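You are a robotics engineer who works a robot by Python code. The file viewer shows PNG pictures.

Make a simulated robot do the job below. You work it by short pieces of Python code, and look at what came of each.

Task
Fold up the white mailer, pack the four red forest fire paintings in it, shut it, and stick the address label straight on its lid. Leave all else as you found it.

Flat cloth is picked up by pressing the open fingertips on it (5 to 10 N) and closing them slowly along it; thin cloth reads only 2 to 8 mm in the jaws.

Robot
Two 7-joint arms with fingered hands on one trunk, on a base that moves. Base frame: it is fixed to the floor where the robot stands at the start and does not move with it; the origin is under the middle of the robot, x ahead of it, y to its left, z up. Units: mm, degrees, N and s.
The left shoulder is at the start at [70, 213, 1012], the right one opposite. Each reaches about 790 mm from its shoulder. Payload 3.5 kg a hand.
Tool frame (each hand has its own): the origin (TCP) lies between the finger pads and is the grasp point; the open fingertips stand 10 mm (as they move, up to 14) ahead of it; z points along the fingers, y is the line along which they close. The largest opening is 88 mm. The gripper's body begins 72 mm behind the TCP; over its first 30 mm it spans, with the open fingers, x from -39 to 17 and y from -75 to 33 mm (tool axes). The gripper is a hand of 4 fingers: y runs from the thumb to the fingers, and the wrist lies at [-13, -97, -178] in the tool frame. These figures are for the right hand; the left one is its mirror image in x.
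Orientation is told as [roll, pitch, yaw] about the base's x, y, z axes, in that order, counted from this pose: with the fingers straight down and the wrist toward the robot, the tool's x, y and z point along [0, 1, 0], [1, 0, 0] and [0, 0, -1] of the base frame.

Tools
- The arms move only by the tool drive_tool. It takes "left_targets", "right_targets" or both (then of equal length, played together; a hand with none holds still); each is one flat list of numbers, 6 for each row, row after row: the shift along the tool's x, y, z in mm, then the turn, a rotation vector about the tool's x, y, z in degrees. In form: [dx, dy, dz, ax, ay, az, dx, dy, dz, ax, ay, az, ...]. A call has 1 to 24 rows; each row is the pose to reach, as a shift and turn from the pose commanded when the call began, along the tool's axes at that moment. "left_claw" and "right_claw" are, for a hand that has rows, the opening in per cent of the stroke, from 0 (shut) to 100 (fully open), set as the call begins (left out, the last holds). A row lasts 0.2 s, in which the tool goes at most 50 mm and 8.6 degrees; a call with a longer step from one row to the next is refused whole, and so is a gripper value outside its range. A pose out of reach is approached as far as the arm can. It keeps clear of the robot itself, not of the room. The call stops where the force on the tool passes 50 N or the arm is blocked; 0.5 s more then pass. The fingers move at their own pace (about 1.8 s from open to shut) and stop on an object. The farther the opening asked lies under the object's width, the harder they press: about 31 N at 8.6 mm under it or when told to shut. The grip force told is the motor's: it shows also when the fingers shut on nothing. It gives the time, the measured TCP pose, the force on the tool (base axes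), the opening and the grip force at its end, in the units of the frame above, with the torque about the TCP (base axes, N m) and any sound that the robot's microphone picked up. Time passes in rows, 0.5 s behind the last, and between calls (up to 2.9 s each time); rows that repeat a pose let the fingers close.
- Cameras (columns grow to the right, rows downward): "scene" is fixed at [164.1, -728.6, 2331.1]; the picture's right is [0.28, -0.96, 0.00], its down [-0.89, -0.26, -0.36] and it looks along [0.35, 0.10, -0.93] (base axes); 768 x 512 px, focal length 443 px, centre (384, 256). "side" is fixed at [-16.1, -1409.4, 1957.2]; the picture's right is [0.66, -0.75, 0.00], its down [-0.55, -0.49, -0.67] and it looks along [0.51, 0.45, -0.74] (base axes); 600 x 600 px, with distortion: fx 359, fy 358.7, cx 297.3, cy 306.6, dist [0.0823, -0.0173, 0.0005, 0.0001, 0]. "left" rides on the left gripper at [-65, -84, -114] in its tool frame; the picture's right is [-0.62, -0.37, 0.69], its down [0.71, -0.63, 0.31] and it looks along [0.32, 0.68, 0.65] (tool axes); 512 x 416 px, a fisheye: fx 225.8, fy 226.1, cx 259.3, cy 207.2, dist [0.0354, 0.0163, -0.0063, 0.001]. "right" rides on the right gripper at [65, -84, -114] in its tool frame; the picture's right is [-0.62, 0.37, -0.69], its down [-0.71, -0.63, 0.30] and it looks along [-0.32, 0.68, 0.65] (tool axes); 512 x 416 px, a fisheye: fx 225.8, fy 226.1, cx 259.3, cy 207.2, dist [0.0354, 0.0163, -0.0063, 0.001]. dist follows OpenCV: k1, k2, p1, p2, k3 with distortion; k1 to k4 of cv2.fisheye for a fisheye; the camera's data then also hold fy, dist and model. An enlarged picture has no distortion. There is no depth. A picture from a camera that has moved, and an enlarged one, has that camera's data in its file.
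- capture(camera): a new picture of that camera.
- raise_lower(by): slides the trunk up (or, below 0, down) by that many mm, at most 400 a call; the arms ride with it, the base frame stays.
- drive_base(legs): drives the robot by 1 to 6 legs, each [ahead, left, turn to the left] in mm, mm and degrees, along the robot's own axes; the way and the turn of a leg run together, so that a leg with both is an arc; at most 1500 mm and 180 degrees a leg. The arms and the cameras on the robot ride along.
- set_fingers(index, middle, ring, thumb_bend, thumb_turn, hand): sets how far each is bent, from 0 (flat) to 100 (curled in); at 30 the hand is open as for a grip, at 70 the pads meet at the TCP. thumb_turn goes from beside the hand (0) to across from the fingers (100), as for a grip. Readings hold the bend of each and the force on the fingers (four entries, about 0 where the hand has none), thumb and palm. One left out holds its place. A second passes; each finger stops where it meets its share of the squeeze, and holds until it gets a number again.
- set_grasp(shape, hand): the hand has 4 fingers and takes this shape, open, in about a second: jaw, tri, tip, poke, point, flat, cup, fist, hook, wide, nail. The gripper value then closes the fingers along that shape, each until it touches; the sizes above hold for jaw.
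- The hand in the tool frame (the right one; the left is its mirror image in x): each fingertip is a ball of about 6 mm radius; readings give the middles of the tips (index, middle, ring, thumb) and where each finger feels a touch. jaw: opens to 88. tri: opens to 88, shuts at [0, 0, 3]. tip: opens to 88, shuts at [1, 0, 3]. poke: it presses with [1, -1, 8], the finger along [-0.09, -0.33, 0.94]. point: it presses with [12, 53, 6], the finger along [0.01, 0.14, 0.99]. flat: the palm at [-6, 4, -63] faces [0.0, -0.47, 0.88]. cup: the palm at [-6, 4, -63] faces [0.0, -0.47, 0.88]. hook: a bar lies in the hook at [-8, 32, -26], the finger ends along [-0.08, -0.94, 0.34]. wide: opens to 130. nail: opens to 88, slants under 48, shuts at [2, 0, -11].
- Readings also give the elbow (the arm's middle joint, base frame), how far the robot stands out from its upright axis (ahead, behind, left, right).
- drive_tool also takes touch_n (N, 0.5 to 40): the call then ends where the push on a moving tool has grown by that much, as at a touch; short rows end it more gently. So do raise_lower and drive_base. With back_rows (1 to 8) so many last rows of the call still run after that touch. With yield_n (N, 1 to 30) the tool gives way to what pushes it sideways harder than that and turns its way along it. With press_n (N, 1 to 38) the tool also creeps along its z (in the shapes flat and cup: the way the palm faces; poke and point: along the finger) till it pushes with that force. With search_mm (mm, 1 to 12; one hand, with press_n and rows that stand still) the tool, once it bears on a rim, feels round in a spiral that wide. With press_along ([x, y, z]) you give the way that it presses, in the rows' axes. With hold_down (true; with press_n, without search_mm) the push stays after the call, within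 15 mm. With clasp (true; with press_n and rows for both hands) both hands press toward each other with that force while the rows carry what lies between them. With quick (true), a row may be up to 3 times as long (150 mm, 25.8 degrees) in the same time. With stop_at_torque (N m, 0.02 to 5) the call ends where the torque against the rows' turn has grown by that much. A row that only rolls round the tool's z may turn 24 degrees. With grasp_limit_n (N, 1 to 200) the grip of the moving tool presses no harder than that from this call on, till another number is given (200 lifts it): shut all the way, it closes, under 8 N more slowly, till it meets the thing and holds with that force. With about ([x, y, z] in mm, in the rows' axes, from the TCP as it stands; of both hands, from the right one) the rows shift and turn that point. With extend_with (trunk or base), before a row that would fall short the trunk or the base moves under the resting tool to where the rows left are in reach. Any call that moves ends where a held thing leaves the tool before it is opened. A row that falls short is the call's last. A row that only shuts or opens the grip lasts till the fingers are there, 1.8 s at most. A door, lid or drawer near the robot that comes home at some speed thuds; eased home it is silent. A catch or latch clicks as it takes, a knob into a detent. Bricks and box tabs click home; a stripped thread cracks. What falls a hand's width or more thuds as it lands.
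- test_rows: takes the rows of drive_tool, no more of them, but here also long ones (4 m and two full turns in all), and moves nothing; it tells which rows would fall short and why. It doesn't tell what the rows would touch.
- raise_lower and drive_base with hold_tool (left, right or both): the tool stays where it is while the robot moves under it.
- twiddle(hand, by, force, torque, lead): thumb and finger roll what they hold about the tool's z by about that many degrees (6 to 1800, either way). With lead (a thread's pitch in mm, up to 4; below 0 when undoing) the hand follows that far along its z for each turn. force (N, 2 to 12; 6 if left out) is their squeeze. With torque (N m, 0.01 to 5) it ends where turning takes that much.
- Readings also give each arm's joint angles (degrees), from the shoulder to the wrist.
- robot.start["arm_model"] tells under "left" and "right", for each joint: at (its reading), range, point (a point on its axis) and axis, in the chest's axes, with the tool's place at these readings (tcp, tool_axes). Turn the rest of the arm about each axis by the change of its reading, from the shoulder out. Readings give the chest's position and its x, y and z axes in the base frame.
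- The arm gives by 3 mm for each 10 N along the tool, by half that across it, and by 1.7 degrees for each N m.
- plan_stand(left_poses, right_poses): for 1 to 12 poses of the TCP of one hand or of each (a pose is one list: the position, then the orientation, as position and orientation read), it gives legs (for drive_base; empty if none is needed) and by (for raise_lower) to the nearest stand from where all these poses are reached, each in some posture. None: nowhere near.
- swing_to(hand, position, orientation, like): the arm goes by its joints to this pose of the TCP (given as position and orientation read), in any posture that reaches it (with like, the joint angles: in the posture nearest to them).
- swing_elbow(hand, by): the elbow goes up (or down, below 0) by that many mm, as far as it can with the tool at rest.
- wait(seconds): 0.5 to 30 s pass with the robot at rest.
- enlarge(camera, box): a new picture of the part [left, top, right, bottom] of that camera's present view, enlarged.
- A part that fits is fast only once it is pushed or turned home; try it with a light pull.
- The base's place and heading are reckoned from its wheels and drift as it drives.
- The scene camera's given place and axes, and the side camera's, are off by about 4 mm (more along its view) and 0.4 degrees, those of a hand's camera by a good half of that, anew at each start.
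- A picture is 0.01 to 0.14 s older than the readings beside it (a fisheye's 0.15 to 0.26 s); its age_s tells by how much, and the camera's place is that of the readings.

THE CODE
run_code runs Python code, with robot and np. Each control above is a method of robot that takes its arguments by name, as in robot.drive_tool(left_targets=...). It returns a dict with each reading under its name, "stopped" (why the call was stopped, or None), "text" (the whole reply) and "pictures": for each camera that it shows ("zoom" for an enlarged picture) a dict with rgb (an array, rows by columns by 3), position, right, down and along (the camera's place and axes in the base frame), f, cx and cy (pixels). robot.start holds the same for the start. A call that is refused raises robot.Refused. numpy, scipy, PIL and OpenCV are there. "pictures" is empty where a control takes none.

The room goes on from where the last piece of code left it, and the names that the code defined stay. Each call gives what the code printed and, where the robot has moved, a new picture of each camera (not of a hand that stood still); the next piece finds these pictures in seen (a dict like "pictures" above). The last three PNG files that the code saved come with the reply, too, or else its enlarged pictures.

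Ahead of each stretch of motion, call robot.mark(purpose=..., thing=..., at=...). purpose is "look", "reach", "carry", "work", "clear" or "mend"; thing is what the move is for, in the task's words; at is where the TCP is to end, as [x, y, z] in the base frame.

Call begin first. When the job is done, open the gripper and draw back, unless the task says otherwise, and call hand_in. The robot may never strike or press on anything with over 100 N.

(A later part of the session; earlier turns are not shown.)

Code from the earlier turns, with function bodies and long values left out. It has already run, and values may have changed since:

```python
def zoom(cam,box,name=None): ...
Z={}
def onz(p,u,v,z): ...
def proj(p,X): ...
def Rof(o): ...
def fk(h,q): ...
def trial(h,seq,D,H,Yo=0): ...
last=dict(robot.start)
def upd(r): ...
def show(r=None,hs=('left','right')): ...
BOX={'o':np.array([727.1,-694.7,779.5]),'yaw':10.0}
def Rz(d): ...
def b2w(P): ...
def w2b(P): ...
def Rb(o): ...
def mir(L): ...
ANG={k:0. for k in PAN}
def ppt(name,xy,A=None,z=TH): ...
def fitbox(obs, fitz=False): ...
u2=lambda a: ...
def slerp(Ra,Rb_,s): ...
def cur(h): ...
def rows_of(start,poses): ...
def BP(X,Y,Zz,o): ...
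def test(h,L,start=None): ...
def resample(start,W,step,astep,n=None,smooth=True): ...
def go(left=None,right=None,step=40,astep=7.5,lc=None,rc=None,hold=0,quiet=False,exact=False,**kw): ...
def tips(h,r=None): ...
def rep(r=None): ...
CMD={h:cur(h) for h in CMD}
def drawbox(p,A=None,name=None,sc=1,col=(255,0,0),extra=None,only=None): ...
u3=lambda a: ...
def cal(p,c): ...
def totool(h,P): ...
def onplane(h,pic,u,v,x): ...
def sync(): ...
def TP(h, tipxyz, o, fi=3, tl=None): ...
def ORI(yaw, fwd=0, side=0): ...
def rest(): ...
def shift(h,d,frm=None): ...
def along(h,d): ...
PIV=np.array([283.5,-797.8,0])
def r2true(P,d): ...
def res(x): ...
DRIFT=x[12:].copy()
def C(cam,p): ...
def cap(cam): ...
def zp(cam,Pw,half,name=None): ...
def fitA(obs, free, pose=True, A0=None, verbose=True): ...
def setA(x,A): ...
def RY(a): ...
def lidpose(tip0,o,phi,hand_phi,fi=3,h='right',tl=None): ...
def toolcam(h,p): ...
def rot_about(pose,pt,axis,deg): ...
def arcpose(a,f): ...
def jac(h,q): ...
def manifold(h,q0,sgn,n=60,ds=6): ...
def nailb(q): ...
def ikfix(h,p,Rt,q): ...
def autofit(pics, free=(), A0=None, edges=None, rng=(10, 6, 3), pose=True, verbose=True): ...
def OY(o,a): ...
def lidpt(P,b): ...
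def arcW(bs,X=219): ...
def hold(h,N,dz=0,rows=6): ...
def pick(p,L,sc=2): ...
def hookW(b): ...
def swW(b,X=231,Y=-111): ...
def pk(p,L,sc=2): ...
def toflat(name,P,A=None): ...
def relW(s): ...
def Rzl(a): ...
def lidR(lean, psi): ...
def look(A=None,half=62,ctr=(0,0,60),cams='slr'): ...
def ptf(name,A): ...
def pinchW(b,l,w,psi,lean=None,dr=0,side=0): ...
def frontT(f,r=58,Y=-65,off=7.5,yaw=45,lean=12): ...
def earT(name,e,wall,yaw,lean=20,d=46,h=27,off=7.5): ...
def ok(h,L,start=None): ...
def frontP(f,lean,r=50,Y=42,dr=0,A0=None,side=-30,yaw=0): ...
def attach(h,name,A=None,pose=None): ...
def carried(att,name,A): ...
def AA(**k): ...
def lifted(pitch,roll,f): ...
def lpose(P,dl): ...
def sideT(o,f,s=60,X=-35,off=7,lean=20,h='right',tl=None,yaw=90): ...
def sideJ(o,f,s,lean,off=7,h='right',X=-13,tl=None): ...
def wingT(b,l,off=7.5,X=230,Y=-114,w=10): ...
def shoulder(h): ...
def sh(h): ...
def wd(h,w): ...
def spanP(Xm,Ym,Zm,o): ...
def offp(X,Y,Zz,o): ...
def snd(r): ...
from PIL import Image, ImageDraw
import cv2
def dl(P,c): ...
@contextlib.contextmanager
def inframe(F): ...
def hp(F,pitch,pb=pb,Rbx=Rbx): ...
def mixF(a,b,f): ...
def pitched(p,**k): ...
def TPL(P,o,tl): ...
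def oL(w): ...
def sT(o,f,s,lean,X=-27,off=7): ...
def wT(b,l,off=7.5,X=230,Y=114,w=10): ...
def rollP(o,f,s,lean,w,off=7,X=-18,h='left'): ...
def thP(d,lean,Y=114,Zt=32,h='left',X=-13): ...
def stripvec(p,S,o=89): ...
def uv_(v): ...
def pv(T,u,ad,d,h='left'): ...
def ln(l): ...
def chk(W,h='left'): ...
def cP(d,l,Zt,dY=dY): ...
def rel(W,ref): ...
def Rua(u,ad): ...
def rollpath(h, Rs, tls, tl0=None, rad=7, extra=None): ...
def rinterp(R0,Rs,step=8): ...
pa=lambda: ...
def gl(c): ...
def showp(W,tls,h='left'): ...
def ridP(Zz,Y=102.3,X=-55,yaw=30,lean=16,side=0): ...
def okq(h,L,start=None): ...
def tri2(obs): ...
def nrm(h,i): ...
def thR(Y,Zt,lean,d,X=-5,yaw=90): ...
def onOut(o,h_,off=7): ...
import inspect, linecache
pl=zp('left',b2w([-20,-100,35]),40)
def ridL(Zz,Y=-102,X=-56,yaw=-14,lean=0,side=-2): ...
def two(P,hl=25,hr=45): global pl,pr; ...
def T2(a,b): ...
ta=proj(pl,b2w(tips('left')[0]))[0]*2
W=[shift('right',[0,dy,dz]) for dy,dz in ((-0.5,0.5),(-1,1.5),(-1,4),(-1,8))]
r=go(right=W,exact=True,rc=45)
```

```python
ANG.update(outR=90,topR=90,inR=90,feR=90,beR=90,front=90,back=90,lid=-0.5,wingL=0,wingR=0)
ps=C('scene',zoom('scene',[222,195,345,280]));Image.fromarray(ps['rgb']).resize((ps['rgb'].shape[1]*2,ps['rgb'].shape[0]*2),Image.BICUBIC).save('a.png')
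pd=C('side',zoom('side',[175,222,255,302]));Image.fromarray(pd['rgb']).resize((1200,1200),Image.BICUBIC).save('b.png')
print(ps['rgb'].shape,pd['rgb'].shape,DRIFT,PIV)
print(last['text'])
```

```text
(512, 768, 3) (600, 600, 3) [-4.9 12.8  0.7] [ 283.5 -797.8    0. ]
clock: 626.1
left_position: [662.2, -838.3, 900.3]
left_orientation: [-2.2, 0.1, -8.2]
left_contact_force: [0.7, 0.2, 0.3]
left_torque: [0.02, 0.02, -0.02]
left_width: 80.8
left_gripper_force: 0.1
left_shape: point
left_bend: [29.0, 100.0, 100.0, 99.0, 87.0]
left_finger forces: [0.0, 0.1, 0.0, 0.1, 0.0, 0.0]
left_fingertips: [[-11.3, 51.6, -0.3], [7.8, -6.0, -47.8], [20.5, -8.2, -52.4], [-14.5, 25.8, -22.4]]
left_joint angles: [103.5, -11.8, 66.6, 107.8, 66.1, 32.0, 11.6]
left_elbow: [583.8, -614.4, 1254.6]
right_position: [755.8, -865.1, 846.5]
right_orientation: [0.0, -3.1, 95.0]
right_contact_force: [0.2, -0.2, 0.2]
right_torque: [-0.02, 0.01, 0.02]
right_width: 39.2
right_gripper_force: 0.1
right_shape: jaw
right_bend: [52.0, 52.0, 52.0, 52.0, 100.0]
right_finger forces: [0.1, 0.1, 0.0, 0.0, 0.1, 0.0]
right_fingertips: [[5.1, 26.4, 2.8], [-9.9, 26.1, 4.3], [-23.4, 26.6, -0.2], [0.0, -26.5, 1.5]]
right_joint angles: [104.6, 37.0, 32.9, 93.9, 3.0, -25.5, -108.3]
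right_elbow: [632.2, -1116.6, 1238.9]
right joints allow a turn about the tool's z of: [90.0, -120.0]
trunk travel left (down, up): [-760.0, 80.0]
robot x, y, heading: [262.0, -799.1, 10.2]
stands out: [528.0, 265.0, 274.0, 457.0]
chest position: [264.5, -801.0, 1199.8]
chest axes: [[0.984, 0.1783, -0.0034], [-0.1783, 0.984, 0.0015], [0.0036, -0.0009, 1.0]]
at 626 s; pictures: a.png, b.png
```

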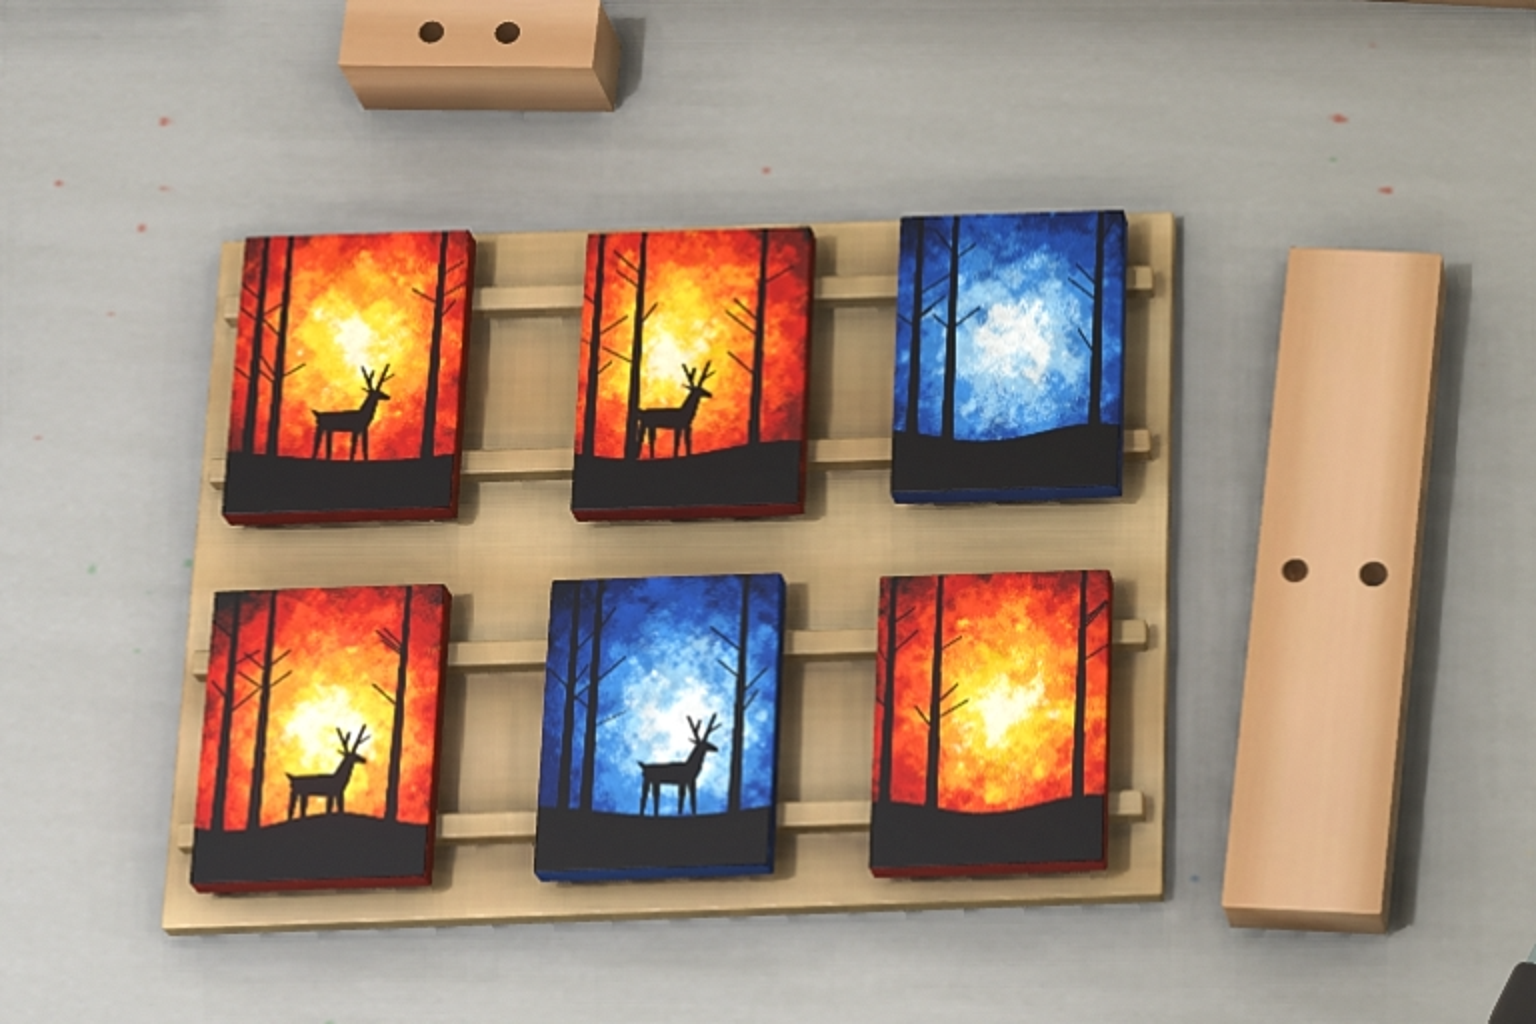

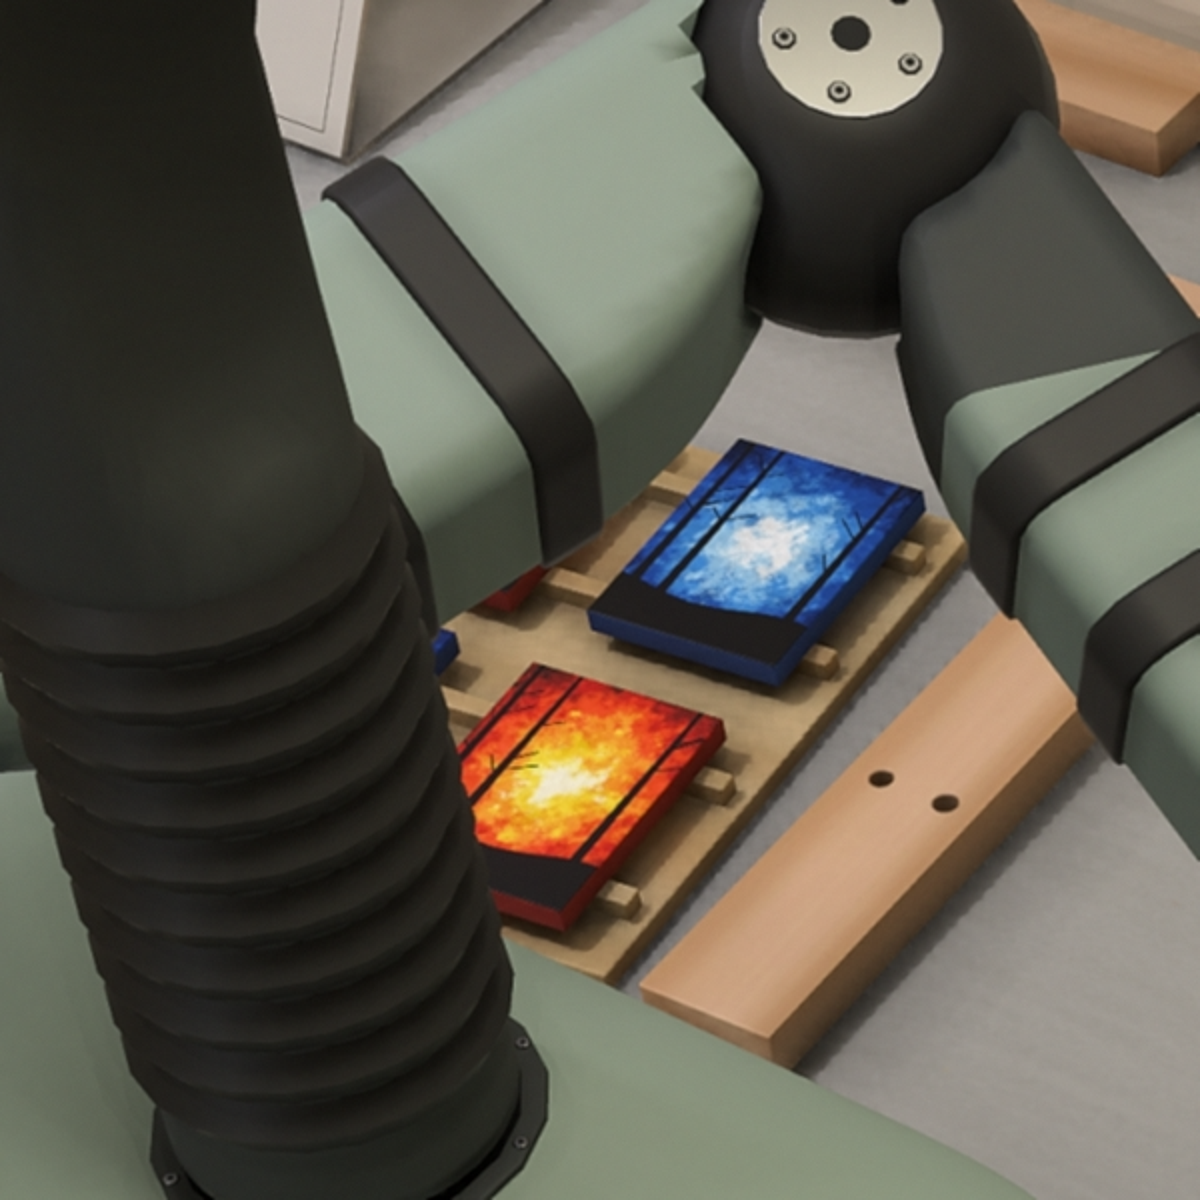

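```python
def TT2(pa,a,pb,b,sa=2,sb=2):
    P,e=tri2([(pa,(a[0]+.5)/sa-.5,(a[1]+.5)/sa-.5),(pb,(b[0]+.5)/sb-.5,(b[1]+.5)/sb-.5)]);return np.round(P,1),e
for nm,a,b in (('blue BL',(901,217),(741,439)),('blue BR',(1124,210),(923,490)),('blue FR',(1118,485),(777,664)),('blue FL',(891,491),(589,610)),('blue FR bot',(1121,495),(779,685)),('D BL',(880,577),(534,662)),('D BR',(1108,570),(721,719)),('D FR',(1103,859),(560,911)),('D FR bot',(1106,868),(562,932)),('bar',(1295,570),(881,777)),('board FR',(1160,893),(604,980)),('board BR',(1171,212),(965,525))):
    print(nm,TT2(ps,a,pd,b))
PC={'A':[(246,237),(469,230),(452,508),(222,514)],'B':[(589,234),(810,226),(799,503),(571,509)],'C':[(215,591),(444,584),(425,875),(190,885)],'D':[(880,577),(1108,570),(1103,859),(869,867)],'b1':[(901,217),(1124,210),(1118,485),(891,491)],'b2':[(553,581),(781,573),(770,863),(534,871)]}
def paint(zt):
    out={}
    for k,v in PC.items():
        Q=np.array([onz(ps,(u+.5)/2-.5,(w+.5)/2-.5,zt) for u,w in v]).reshape(4,3);c=Q.mean(0);ex=(Q[0]+Q[1]-Q[2]-Q[3])/2;ey=(Q[0]+Q[3]-Q[1]-Q[2])/2
        yw=(np.degrees(np.arctan2(ex[1],ex[0]))+np.degrees(np.arctan2(ey[1],ey[0]))-90)/2
        out[k]=(c,yw);print(k,np.round(c,1),round(yw,1),round(np.linalg.norm(ex),1),round(np.linalg.norm(ey),1),w2b(c))
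    return out
PP=paint(826)
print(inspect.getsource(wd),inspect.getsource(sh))
```

```text
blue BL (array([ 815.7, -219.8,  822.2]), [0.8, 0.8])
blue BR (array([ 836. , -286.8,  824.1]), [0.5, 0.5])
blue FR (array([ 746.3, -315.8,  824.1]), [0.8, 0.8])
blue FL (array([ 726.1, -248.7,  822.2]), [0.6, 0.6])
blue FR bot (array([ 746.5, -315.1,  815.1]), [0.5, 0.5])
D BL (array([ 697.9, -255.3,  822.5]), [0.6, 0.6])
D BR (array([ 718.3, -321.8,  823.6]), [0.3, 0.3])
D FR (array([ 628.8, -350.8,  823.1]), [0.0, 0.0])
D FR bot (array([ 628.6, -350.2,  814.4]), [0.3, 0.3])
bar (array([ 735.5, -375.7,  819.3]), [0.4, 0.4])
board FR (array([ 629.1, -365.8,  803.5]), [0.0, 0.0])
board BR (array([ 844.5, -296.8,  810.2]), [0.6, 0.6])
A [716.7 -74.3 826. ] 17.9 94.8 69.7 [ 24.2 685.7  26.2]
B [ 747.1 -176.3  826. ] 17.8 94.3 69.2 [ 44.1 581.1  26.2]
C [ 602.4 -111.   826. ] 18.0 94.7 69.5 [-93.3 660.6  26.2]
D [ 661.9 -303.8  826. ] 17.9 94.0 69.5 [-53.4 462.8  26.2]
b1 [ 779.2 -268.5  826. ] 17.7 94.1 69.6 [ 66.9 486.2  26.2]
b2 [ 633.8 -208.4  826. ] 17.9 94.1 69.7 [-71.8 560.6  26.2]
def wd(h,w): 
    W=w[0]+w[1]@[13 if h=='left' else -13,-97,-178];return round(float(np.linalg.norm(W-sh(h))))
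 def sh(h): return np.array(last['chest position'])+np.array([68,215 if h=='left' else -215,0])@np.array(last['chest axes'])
at 626 s; pictures: none, as the robot has not moved
```

```python
PP=paint(824)
def virt(w,fw,lf,turn,dz):
    # the pose that looks, from the present stand, as w will look from the new one
    x0,y0,h0=last['robot x, y, heading'];o0=np.array([x0,y0,0.]);o1=o0+Rz(h0)@[fw,lf,0]+[0,0,dz]
    Rr=Rz(-turn);return o0+Rr@(w[0]-o1),Rr@w[1]
def pickP(k,dz=0,yawoff=90,off=8):
    c,yw=PP[k];R=Rof([0,0,yw+yawoff]);return np.array([c[0],c[1],822.+dz])+R@[-off,0,0],R
def placeP(i,dz=0,yaw=0,X=-3,Y=0,off=8):
    R=Rb([0,0,yaw]);return b2w([X,Y,10.5+10*i+dz])+R@[-off,0,0],R
for st in ((40,80,0,-130),(40,100,0,-100),(40,130,0,-60),(40,150,0,0),(0,0,0,-150)):
    out=[]
    for k in 'DCBA':
        seq=[placeP(0,110),pickP(k,100),pickP(k),pickP(k,100),placeP(0,110),placeP(0)]
        L=[virt(w,*st) for w in seq]
        out.append((k,wd('left',L[2]),wd('left',L[-1]),okq('left',L)[:150]))
    print(st);[print('  ',o) for o in out]
print({k:v for k,v in robot.start['arm_model']['left'].items()})
```

```text
A [717.5 -73.4 824. ] 17.9 94.9 69.8 [ 25.  686.5  24.2]
B [ 747.8 -175.6  824. ] 17.8 94.5 69.3 [ 45.  581.8  24.2]
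C [ 602.9 -110.2  824. ] 18.0 94.8 69.6 [-92.6 661.4  24.2]
D [ 662.6 -303.2  824. ] 17.9 94.1 69.6 [-52.7 463.3  24.2]
b1 [ 780.  -267.8  824. ] 17.7 94.2 69.7 [ 67.7 486.7  24.2]
b2 [ 634.4 -207.7  824. ] 17.9 94.2 69.8 [-71.1 561.2  24.2]
(40, 80, 0, -130)
   ('D', 388, 446, 'every row is in reach')
   ('C', 429, 446, "left hand would fall short: row 5 (row 5: the arm would meet the robot's body; short by 33.0 mm and 5.0 degrees; another posture of the arm reaches th")
   ('B', 511, 446, "left hand would fall short: row 5 (row 5: the arm would meet the robot's body; short by 11.0 mm and 2.0 degrees; another posture of the arm reaches th")
   ('A', 538, 446, 'every row is in reach')
(40, 100, 0, -100)
   ('D', 393, 467, "left hand would fall short: row 5 (row 5: the arm would meet the robot's body; short by 19.0 mm and 4.0 degrees; another posture of the arm reaches th")
   ('C', 424, 467, "left hand would fall short: row 5 (row 5: the arm would meet the robot's body; short by 60.0 mm and 9.0 degrees; another posture of the arm reaches th")
   ('B', 511, 467, "left hand would fall short: row 5 (row 5: the arm would meet the robot's body; short by 36.0 mm and 6.0 degrees; another posture of the arm reaches th")
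   ('A', 534, 467, "left hand would fall short: row 5 (row 5: the arm would meet the robot's body; short by 25.0 mm and 4.0 degrees; another posture of the arm reaches th")
(40, 130, 0, -60)
   ('D', 406, 500, "left hand would fall short: row 1, 2, 5, 6 (row 1: the arm would meet the robot's body; short by 31.0 mm and 3.0 degrees; no clear posture reaches the")
   ('C', 422, 500, "left hand would fall short: row 1, 5, 6 (row 1: the arm would meet the robot's body; short by 31.0 mm and 3.0 degrees; no clear posture reaches the la")
   ('B', 514, 500, "left hand would fall short: row 1, 5, 6 (row 1: the arm would meet the robot's body; short by 31.0 mm and 3.0 degrees; no clear posture reaches the la")
   ('A', 532, 500, "left hand would fall short: row 1, 5, 6 (row 1: the arm would meet the robot's body; short by 31.0 mm and 3.0 degrees; no clear posture reaches the la")
(40, 150, 0, 0)
   ('D', 432, 536, 'left hand would fall short: row 1, 2, 5, 6 (row 1: the arm would meet the other arm; short by 27.0 mm and 3.0 degrees; no clear posture reaches the la')
   ('C', 438, 536, 'left hand would fall short: row 1, 5, 6 (row 1: the arm would meet the other arm; short by 27.0 mm and 3.0 degrees; no clear posture reaches the last ')
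   ('B', 530, 536, 'left hand would fall short: row 1, 2, 5, 6 (row 1: the arm would meet the other arm; short by 27.0 mm and 3.0 degrees; no clear posture reaches the la')
   ('A', 544, 536, 'left hand would fall short: row 1, 5, 6 (row 1: the arm would meet the other arm; short by 27.0 mm and 3.0 degrees; no clear posture reaches the last ')
(0, 0, 0, -150)
   ('D', 437, 418, 'every row is in reach')
   ('C', 504, 418, 'every row is in reach')
   ('B', 572, 418, 'every row is in reach')
   ('A', 610, 418, 'left hand would fall short: row 2, 3, 4 (row 2: the arm is stretched; short by 22.0 mm and 3.0 degrees; another posture of the arm reaches the last po')
{'at': [162.98, -4.33, 23.42, 79.49, 23.63, -45.56, 0.24], 'range': [[-66.0, 170.0], [-23.0, 147.0], [-147.0, 147.0], [2.0, 144.0], [-84.0, 84.0], [-115.0, 115.0], [-172.0, 172.0]], 'point': [[68.0, 147.3, 0.0], [68.0, 214.8, -0.1], [93.7, 208.3, 84.4], [178.7, 181.5, 272.9], [383.5, 92.1, 275.9], [455.2, 91.8, 266.8], [488.4, 91.7, 222.9]], 'axis': [[0.0, -1.0, 0.0019], [-0.9568, 0.0005, 0.2908], [-0.29, 0.0738, -0.9542], [0.4004, 0.9149, -0.051], [0.1267, -0.0002, 0.9919], [-0.0032, -1.0, 0.0002], [-0.6041, 0.0021, 0.7969]], 'slides': [False, False, False, False, False, False, False], 'tcp': [552.6, 78.8, 89.3], 'tool_axes': [[-0.0001, 1.0, -0.0027], [1.0, 0.0001, 0.0029], [0.0029, -0.0027, -1.0]]}
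at 626 s; pictures: scene, side
```

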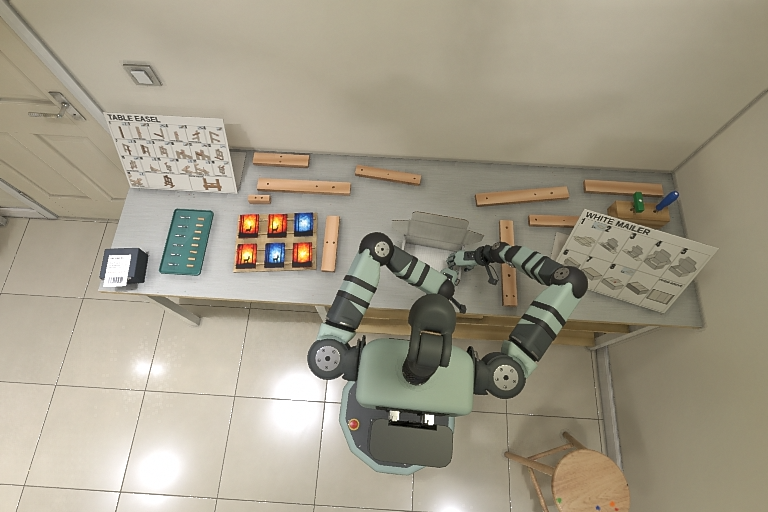

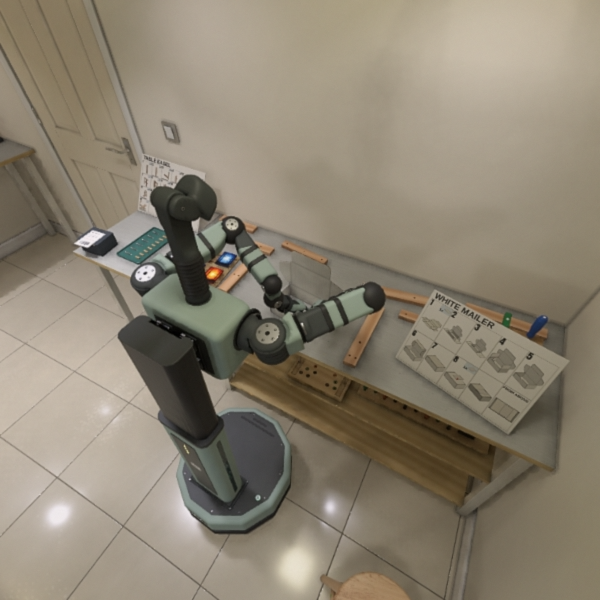

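```python
HX,HZ=67.0,69.5
def lidv(phi):
    f=np.radians(phi);return np.array([-np.cos(f),0,np.sin(f)]),np.array([-np.sin(f),0,-np.cos(f)])
def lidp(phi,s,n,Y):
    u,nn=lidv(phi);return np.array([HX,Y,HZ])+s*u+n*nn
def Rwing(sg,phi,beta,gam):
    # sg=+1 left, -1 right; fingers behind the lid, thumb in front; z points inward and, by gam, down the lid
    u,n=lidv(phi);b,g=np.radians(beta),np.radians(gam);z0=np.array([0,-sg,0.])*np.cos(g)-u*np.sin(g)
    y=-n*np.cos(b)+z0*np.sin(b);z=z0*np.cos(b)+n*np.sin(b);return Rz(BOX['yaw'])@np.array([np.cross(y,z),y,z]).T
def atp(R,P,tl): return b2w(P)-R@np.array(tl,float),R
def wingR(phi,P,beta,gam,d=52): return atp(Rwing(-1,phi,beta,gam),P,[0,-d/2,2])
def okv(h,seq,st):
    L=[virt(w,*st) for w in seq];t=okq(h,L);return [wd(h,w) for w in L],t[:210]
for st in ((0,70,-4,-150),(10,80,-5,-160),(0,60,0,-170),(15,90,-8,-150)):
    print(st)
    for k in 'CA':
        seq=[BP(-40,120,130,[0,0,20]),pickP(k,100),pickP(k),pickP(k,100),BP(-20,150,130,[0,0,30]),placeP(0,110),placeP(0)]
        print('  ',k,okv('left',seq,st))
    print('  lw',okv('left',[BP(-10,100,200,[0,0,0]),BP(67,128,230,ORI(0,0,-10)),BP(67,128,165,ORI(0,0,-10)),BP(-10,120,150,ORI(0,0,-20)),BP(-45,120,90,ORI(0,25,-20)),BP(-30,30,140,ORI(-10,35,0))],st))
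    for be,ga in ((10,45),(20,35),(20,55)):
        print('  rw',be,ga,okv('right',[BP(-20,-200,150,ORI(80,20)),wingR(90,lidp(90,80,-10,-150),0,ga),wingR(90,lidp(90,85,38,-104),be,ga),wingR(42,lidp(42,85,38,-104),be,ga)],st))
```

```text
(0, 70, -4, -150)
   C ([364, 455, 455, 455, 379, 447, 449], 'every row is in reach')
   A ([364, 566, 566, 566, 379, 447, 449], 'every row is in reach')
  lw ([398, 453, 435, 352, 262, 319], 'every row is in reach')
  rw 10 45 ([456, 465, 440, 329], 'every row is in reach')
  rw 20 35 ([456, 471, 477, 371], 'every row is in reach')
  rw 20 55 ([456, 460, 470, 315], 'every row is in reach')
(10, 80, -5, -160)
   C ([361, 440, 438, 440, 374, 445, 444], 'every row is in reach')
   A ([361, 551, 549, 551, 374, 445, 444], 'every row is in reach')
  lw ([395, 447, 428, 344, 253, 316], 'every row is in reach')
  rw 10 45 ([457, 464, 438, 324], 'every row is in reach')
  rw 20 35 ([457, 470, 475, 367], 'every row is in reach')
  rw 20 55 ([457, 459, 468, 311], 'every row is in reach')
(0, 60, 0, -170)
   C ([377, 472, 468, 472, 392, 457, 454], 'every row is in reach')
   A ([377, 583, 579, 583, 392, 457, 454], 'every row is in reach')
  lw ([414, 471, 451, 368, 270, 325], 'every row is in reach')
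  rw 10 45 ([442, 450, 425, 308], 'every row is in reach')
  rw 20 35 ([442, 455, 462, 351], 'every row is in reach')
  rw 20 55 ([442, 446, 457, 296], 'every row is in reach')
(15, 90, -8, -150)
   C ([350, 423, 423, 423, 363, 437, 439], 'every row is in reach')
   A ([350, 534, 534, 534, 363, 437, 439], 'every row is in reach')
  lw ([383, 432, 414, 331, 244, 311], "left hand would fall short: row 6 (row 6: the arm would meet the robot's body; short by 9.0 mm and 2.0 degrees; another posture of the arm reaches the last pose; with extend_with the robot looks for a place fro")
  rw 10 45 ([466, 473, 446, 336], 'every row is in reach')
  rw 20 35 ([466, 479, 484, 379], 'every row is in reach')
  rw 20 55 ([466, 467, 475, 322], 'every row is in reach')
at 626 s; pictures: scene, side
```

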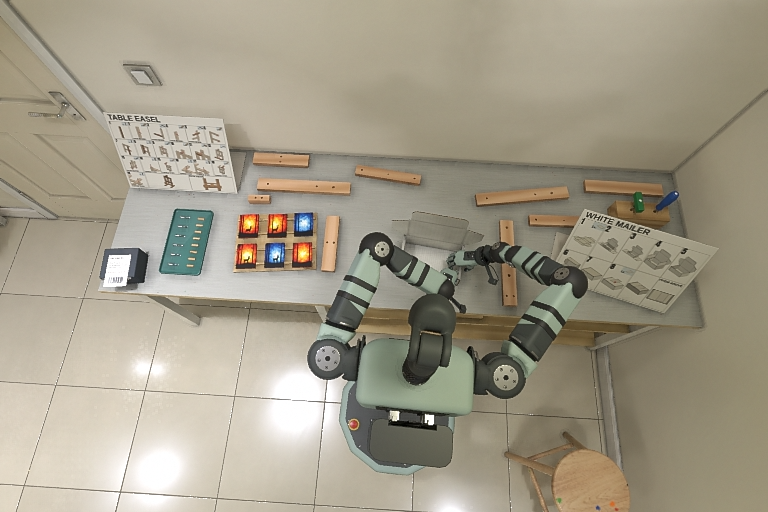

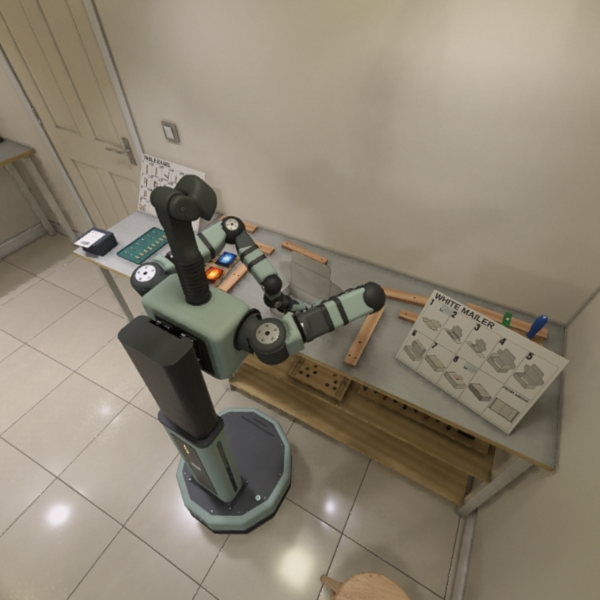

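```python
WL=[BP(-105,-20,118,ORI(-8,0)),BP(-70,240,135,ORI(45,0))]
WR=[shift('right',[0,0,55]),BP(-22,-160,135,ORI(85,8)),BP(-30,-245,140,ORI(75,15))]
LL=resample(CMD['left'],WL,38,7.5);LR=resample(CMD['right'],WR,38,7.5,len(LL))
assert ok('left',LL) and ok('right',LR)
robot.mark(purpose='clear',thing='folded mailer',at=WL[-1][0].tolist())
r=go(left=LL,right=LR,exact=True);assert not r['stopped']
robot.mark(purpose='reach',thing='red forest fire paintings',at=pickP('D',70)[0].tolist())
r=upd(robot.raise_lower(by=-150,hold_tool='both'));rep(r);assert not r['stopped']
r=upd(robot.drive_base(legs=[[10,80,-5]]));rep(r);print(last['robot x, y, heading'],last['chest position'],last['left_elbow'],last['right_elbow'])
rest()
```

```text
t 628.4 stopped: None ["left joints allow a turn about the tool's z of: [240.0, -180.0]", "right joints allow a turn about the tool's z of: [320.0, -130.0]"]
  left [-71.2 239.8 135.5] [-0.3  0.5 45. ] F [0.3 0.2 0. ] w 80.8 ff [0.1, 0.1, 0.0, 0.0, 0.0, 0.0] q [124  13  41 125  69  16  53] dcmd [-1.2 -0.2  0.5]
  right [ -31.2 -246.6  138.7] [ -0.  -15.2  74.8] F [ 0.4 -0.4  0.4] w 39.2 ff [0.1, 0.0, 0.0, 0.0, 0.0, 0.0] q [ 131   69   19  101   10  -39 -114] dcmd [-1.2 -1.6 -1.3]
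t 631.1 stopped: None []
  left [-71.7 237.4 134.6] [-0.2  0.4 44.9] F [-0.5 -0.6  0.7] w 80.8 ff [0.0, 0.0, 0.0, 0.1, 0.0, 0.0] q [147  20  50 125  74  -8  40] dcmd [-1.7 -2.6 -0.4]
  right [ -30.4 -246.6  139.3] [  0.  -15.1  74.8] F [-0.5  0.1 -0.2] w 39.2 ff [0.1, 0.0, 0.0, 0.0, 0.1, 0.0] q [ 159   69   20  103   30  -49 -107] dcmd [-0.4 -1.6 -0.7]
t 632.8 stopped: None []
  left [-47.2 281.3 134.4] [ 0.   0.4 39.8] F [-0.6 -0.5 -0.7] w 80.8 ff [0.0, 0.0, 0.0, 0.1, 0.0, 0.1] q [147  20  50 125  74  -7  40] dcmd [22.8 41.3 -0.6]
  right [ -48.5 -206.7  136.4] [  0.1 -15.   69.8] F [-0.1 -0.4  0.4] w 39.2 ff [0.0, 0.0, 0.0, 0.0, 0.0, 0.0] q [ 159   69   20  103   30  -49 -107] dcmd [-18.5  38.3  -3.6]
[257.7, -718.7, 5.4] [262.4, -719.4, 1048.3] [470.1, -402.7, 1273.3] [439.5, -1187.7, 1145.4]
at 633 s; pictures: scene, right, left, side
```

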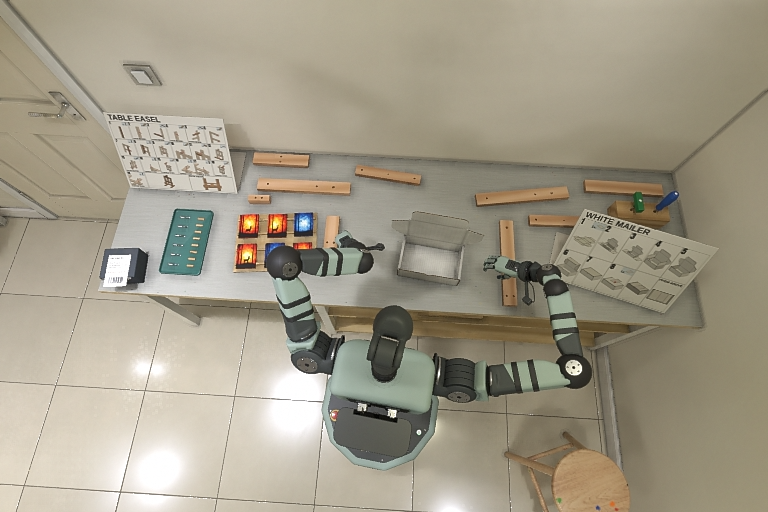

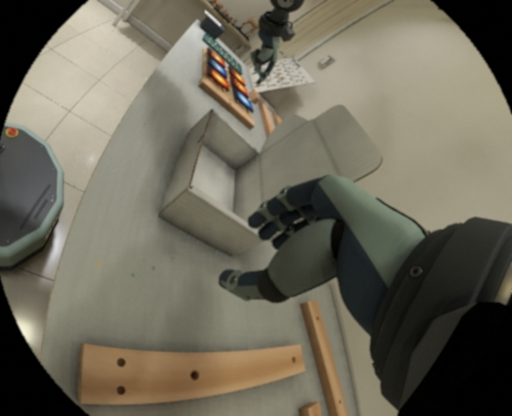

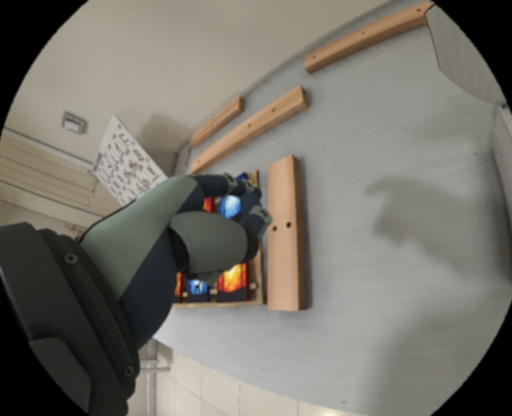

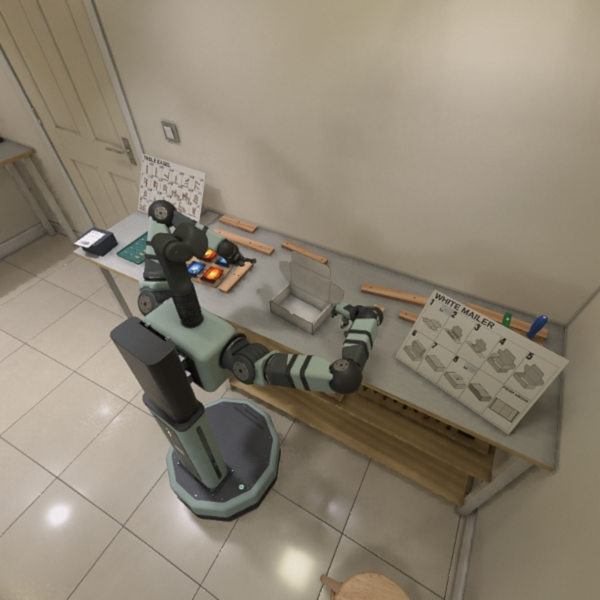

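```python
Z['s']=zp('scene',b2w([10,0,90]),42);drawbox(Z['s'],ANG,'s.png',2,only=['bottom','front','lid','wingL','wingR','tuck'])
Z['r']=zp('right',b2w([0,-40,70]),95);drawbox(Z['r'],ANG,'r.png',2,only=['bottom','front','lid','wingL','wingR','tuck','outR'])
def drawP(p,name,sc=2,keys=None,sz=(94.5,69.6)):
    im=cv2.resize(p['rgb'].astype(np.uint8),None,fx=sc,fy=sc,interpolation=cv2.INTER_CUBIC)
    for k in keys or PP:
        c,yw=PP[k];Q=np.array([[1,1,0],[1,-1,0],[-1,-1,0],[-1,1,0],[1,1,0]])*[sz[0]/2,sz[1]/2,0]@Rz(yw).T+c
        Q=np.vstack([np.linspace(Q[i],Q[i+1],6) for i in range(4)])
        uv=(proj(p,Q)+.5)*sc-.5;cv2.polylines(im,[np.round(np.clip(uv,-1e5,1e5)*16).astype(np.int32)],False,(0,255,0),1,cv2.LINE_AA,4)
    Image.fromarray(im).save(name)
Z['l']=zp('left',PP['D'][0],70);drawP(Z['l'],'l.png')
```

```text
at 633 s; pictures: s.png, r.png, l.png
```

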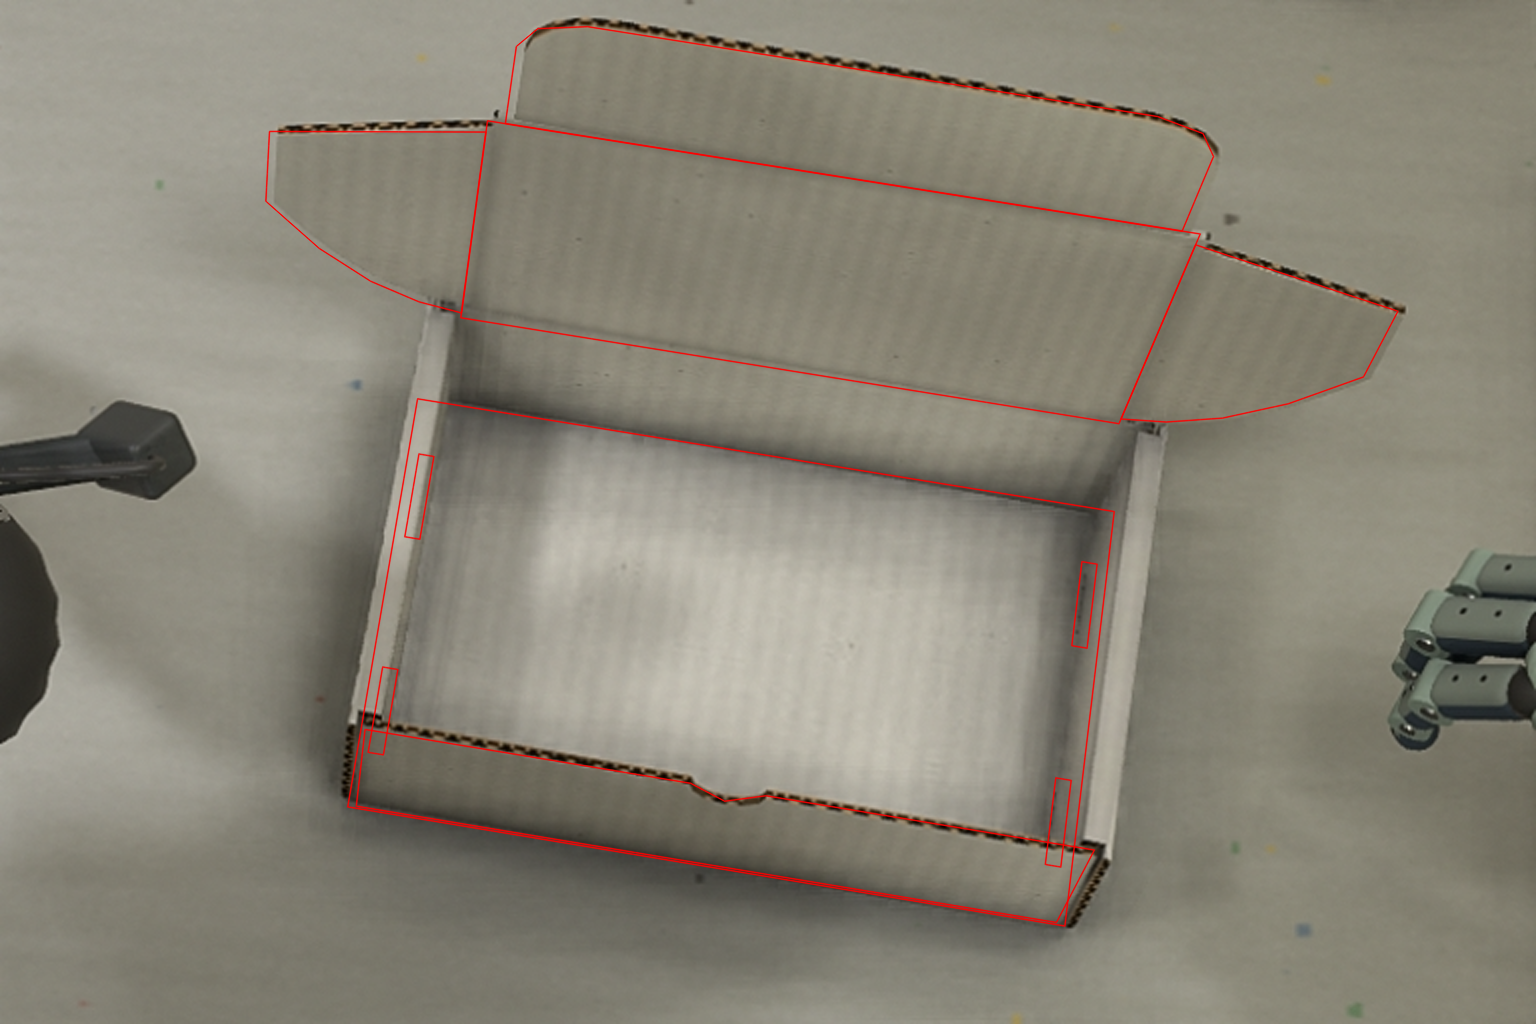

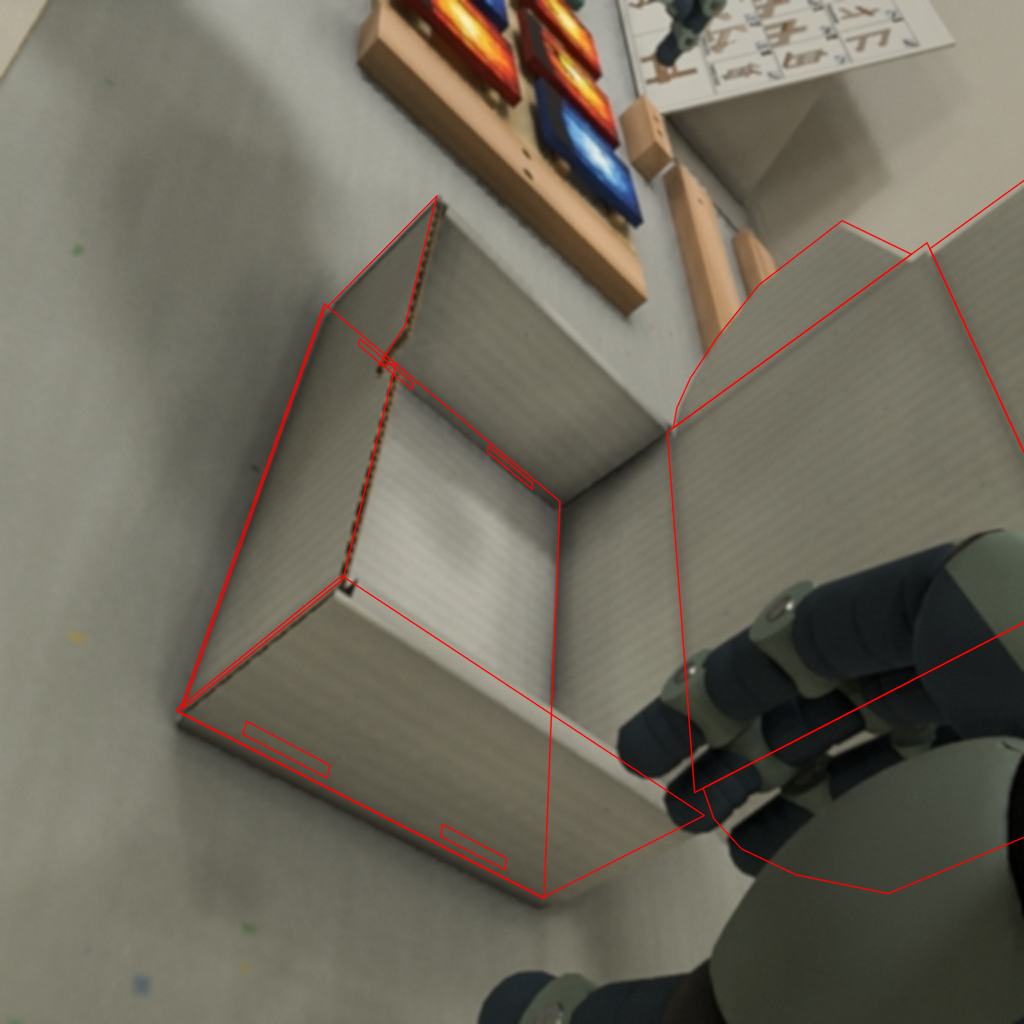

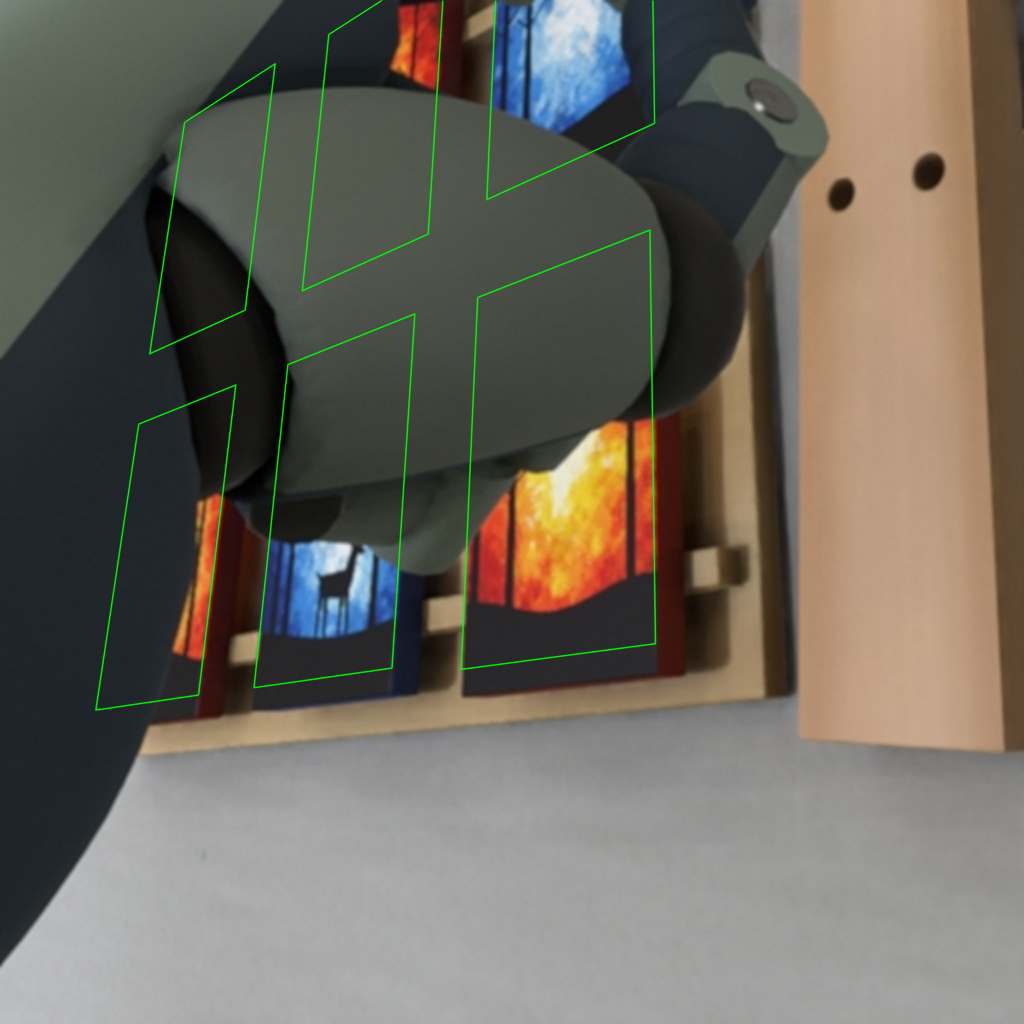

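```python
for k in PP: PP[k]=(PP[k][0]+Rz(18)@[-8,0,0],PP[k][1])
robot.mark(purpose='reach',thing='red forest fire painting (front right)',at=pickP('D')[0].tolist())
r=upd(robot.set_grasp(shape='jaw',hand='left'));print(last['left_fingertips'],last['left_width'])
L=resample(CMD['left'],[pickP('D',75,yawoff=82),pickP('D',42)],35,7.8);assert ok('left',L+[pickP('D')])
r=go(left=L,exact=True);rest()
Z['l']=zp('left',PP['D'][0],80);drawP(Z['l'],'l.png');print(last['left_position'],CMD['left'][0],pickP('D',42)[0])
```

```text
[[-5.1, 50.8, 2.2], [8.3, 45.1, 4.1], [23.4, 41.5, 2.5], [-1.2, -47.2, 2.9]] 80.2
t 636.1 stopped: None ["left joints allow a turn about the tool's z of: [300.0, -120.0]"]
  left [-52.7 462.3  64.4] [  0.1   0.2 102.1] F [ 0.6 -0.4 -0.5] w 80.7 ff [0.0, 0.0, 0.1, 0.1, 0.0, 0.1] q [138  17  15 106  68 -24  68] dcmd [-0.1 -1.   0.2]
  right [ -49.8 -206.   137.5] [  0.  -15.   69.8] F [ 0.3 -0.7 -1. ] w 39.2 ff [0.0, 0.1, 0.0, 0.0, 0.0, 0.0] q [ 159   69   20  103   30  -49 -107] dcmd [-1.8 -0.7 -0.6]
[661.6266364687976, -302.8588096424402, 863.3222061370157] [ 661.6 -302.9  863.3] [ 662.6 -303.2  864. ]
at 637 s; pictures: scene, left, side, l.png
```

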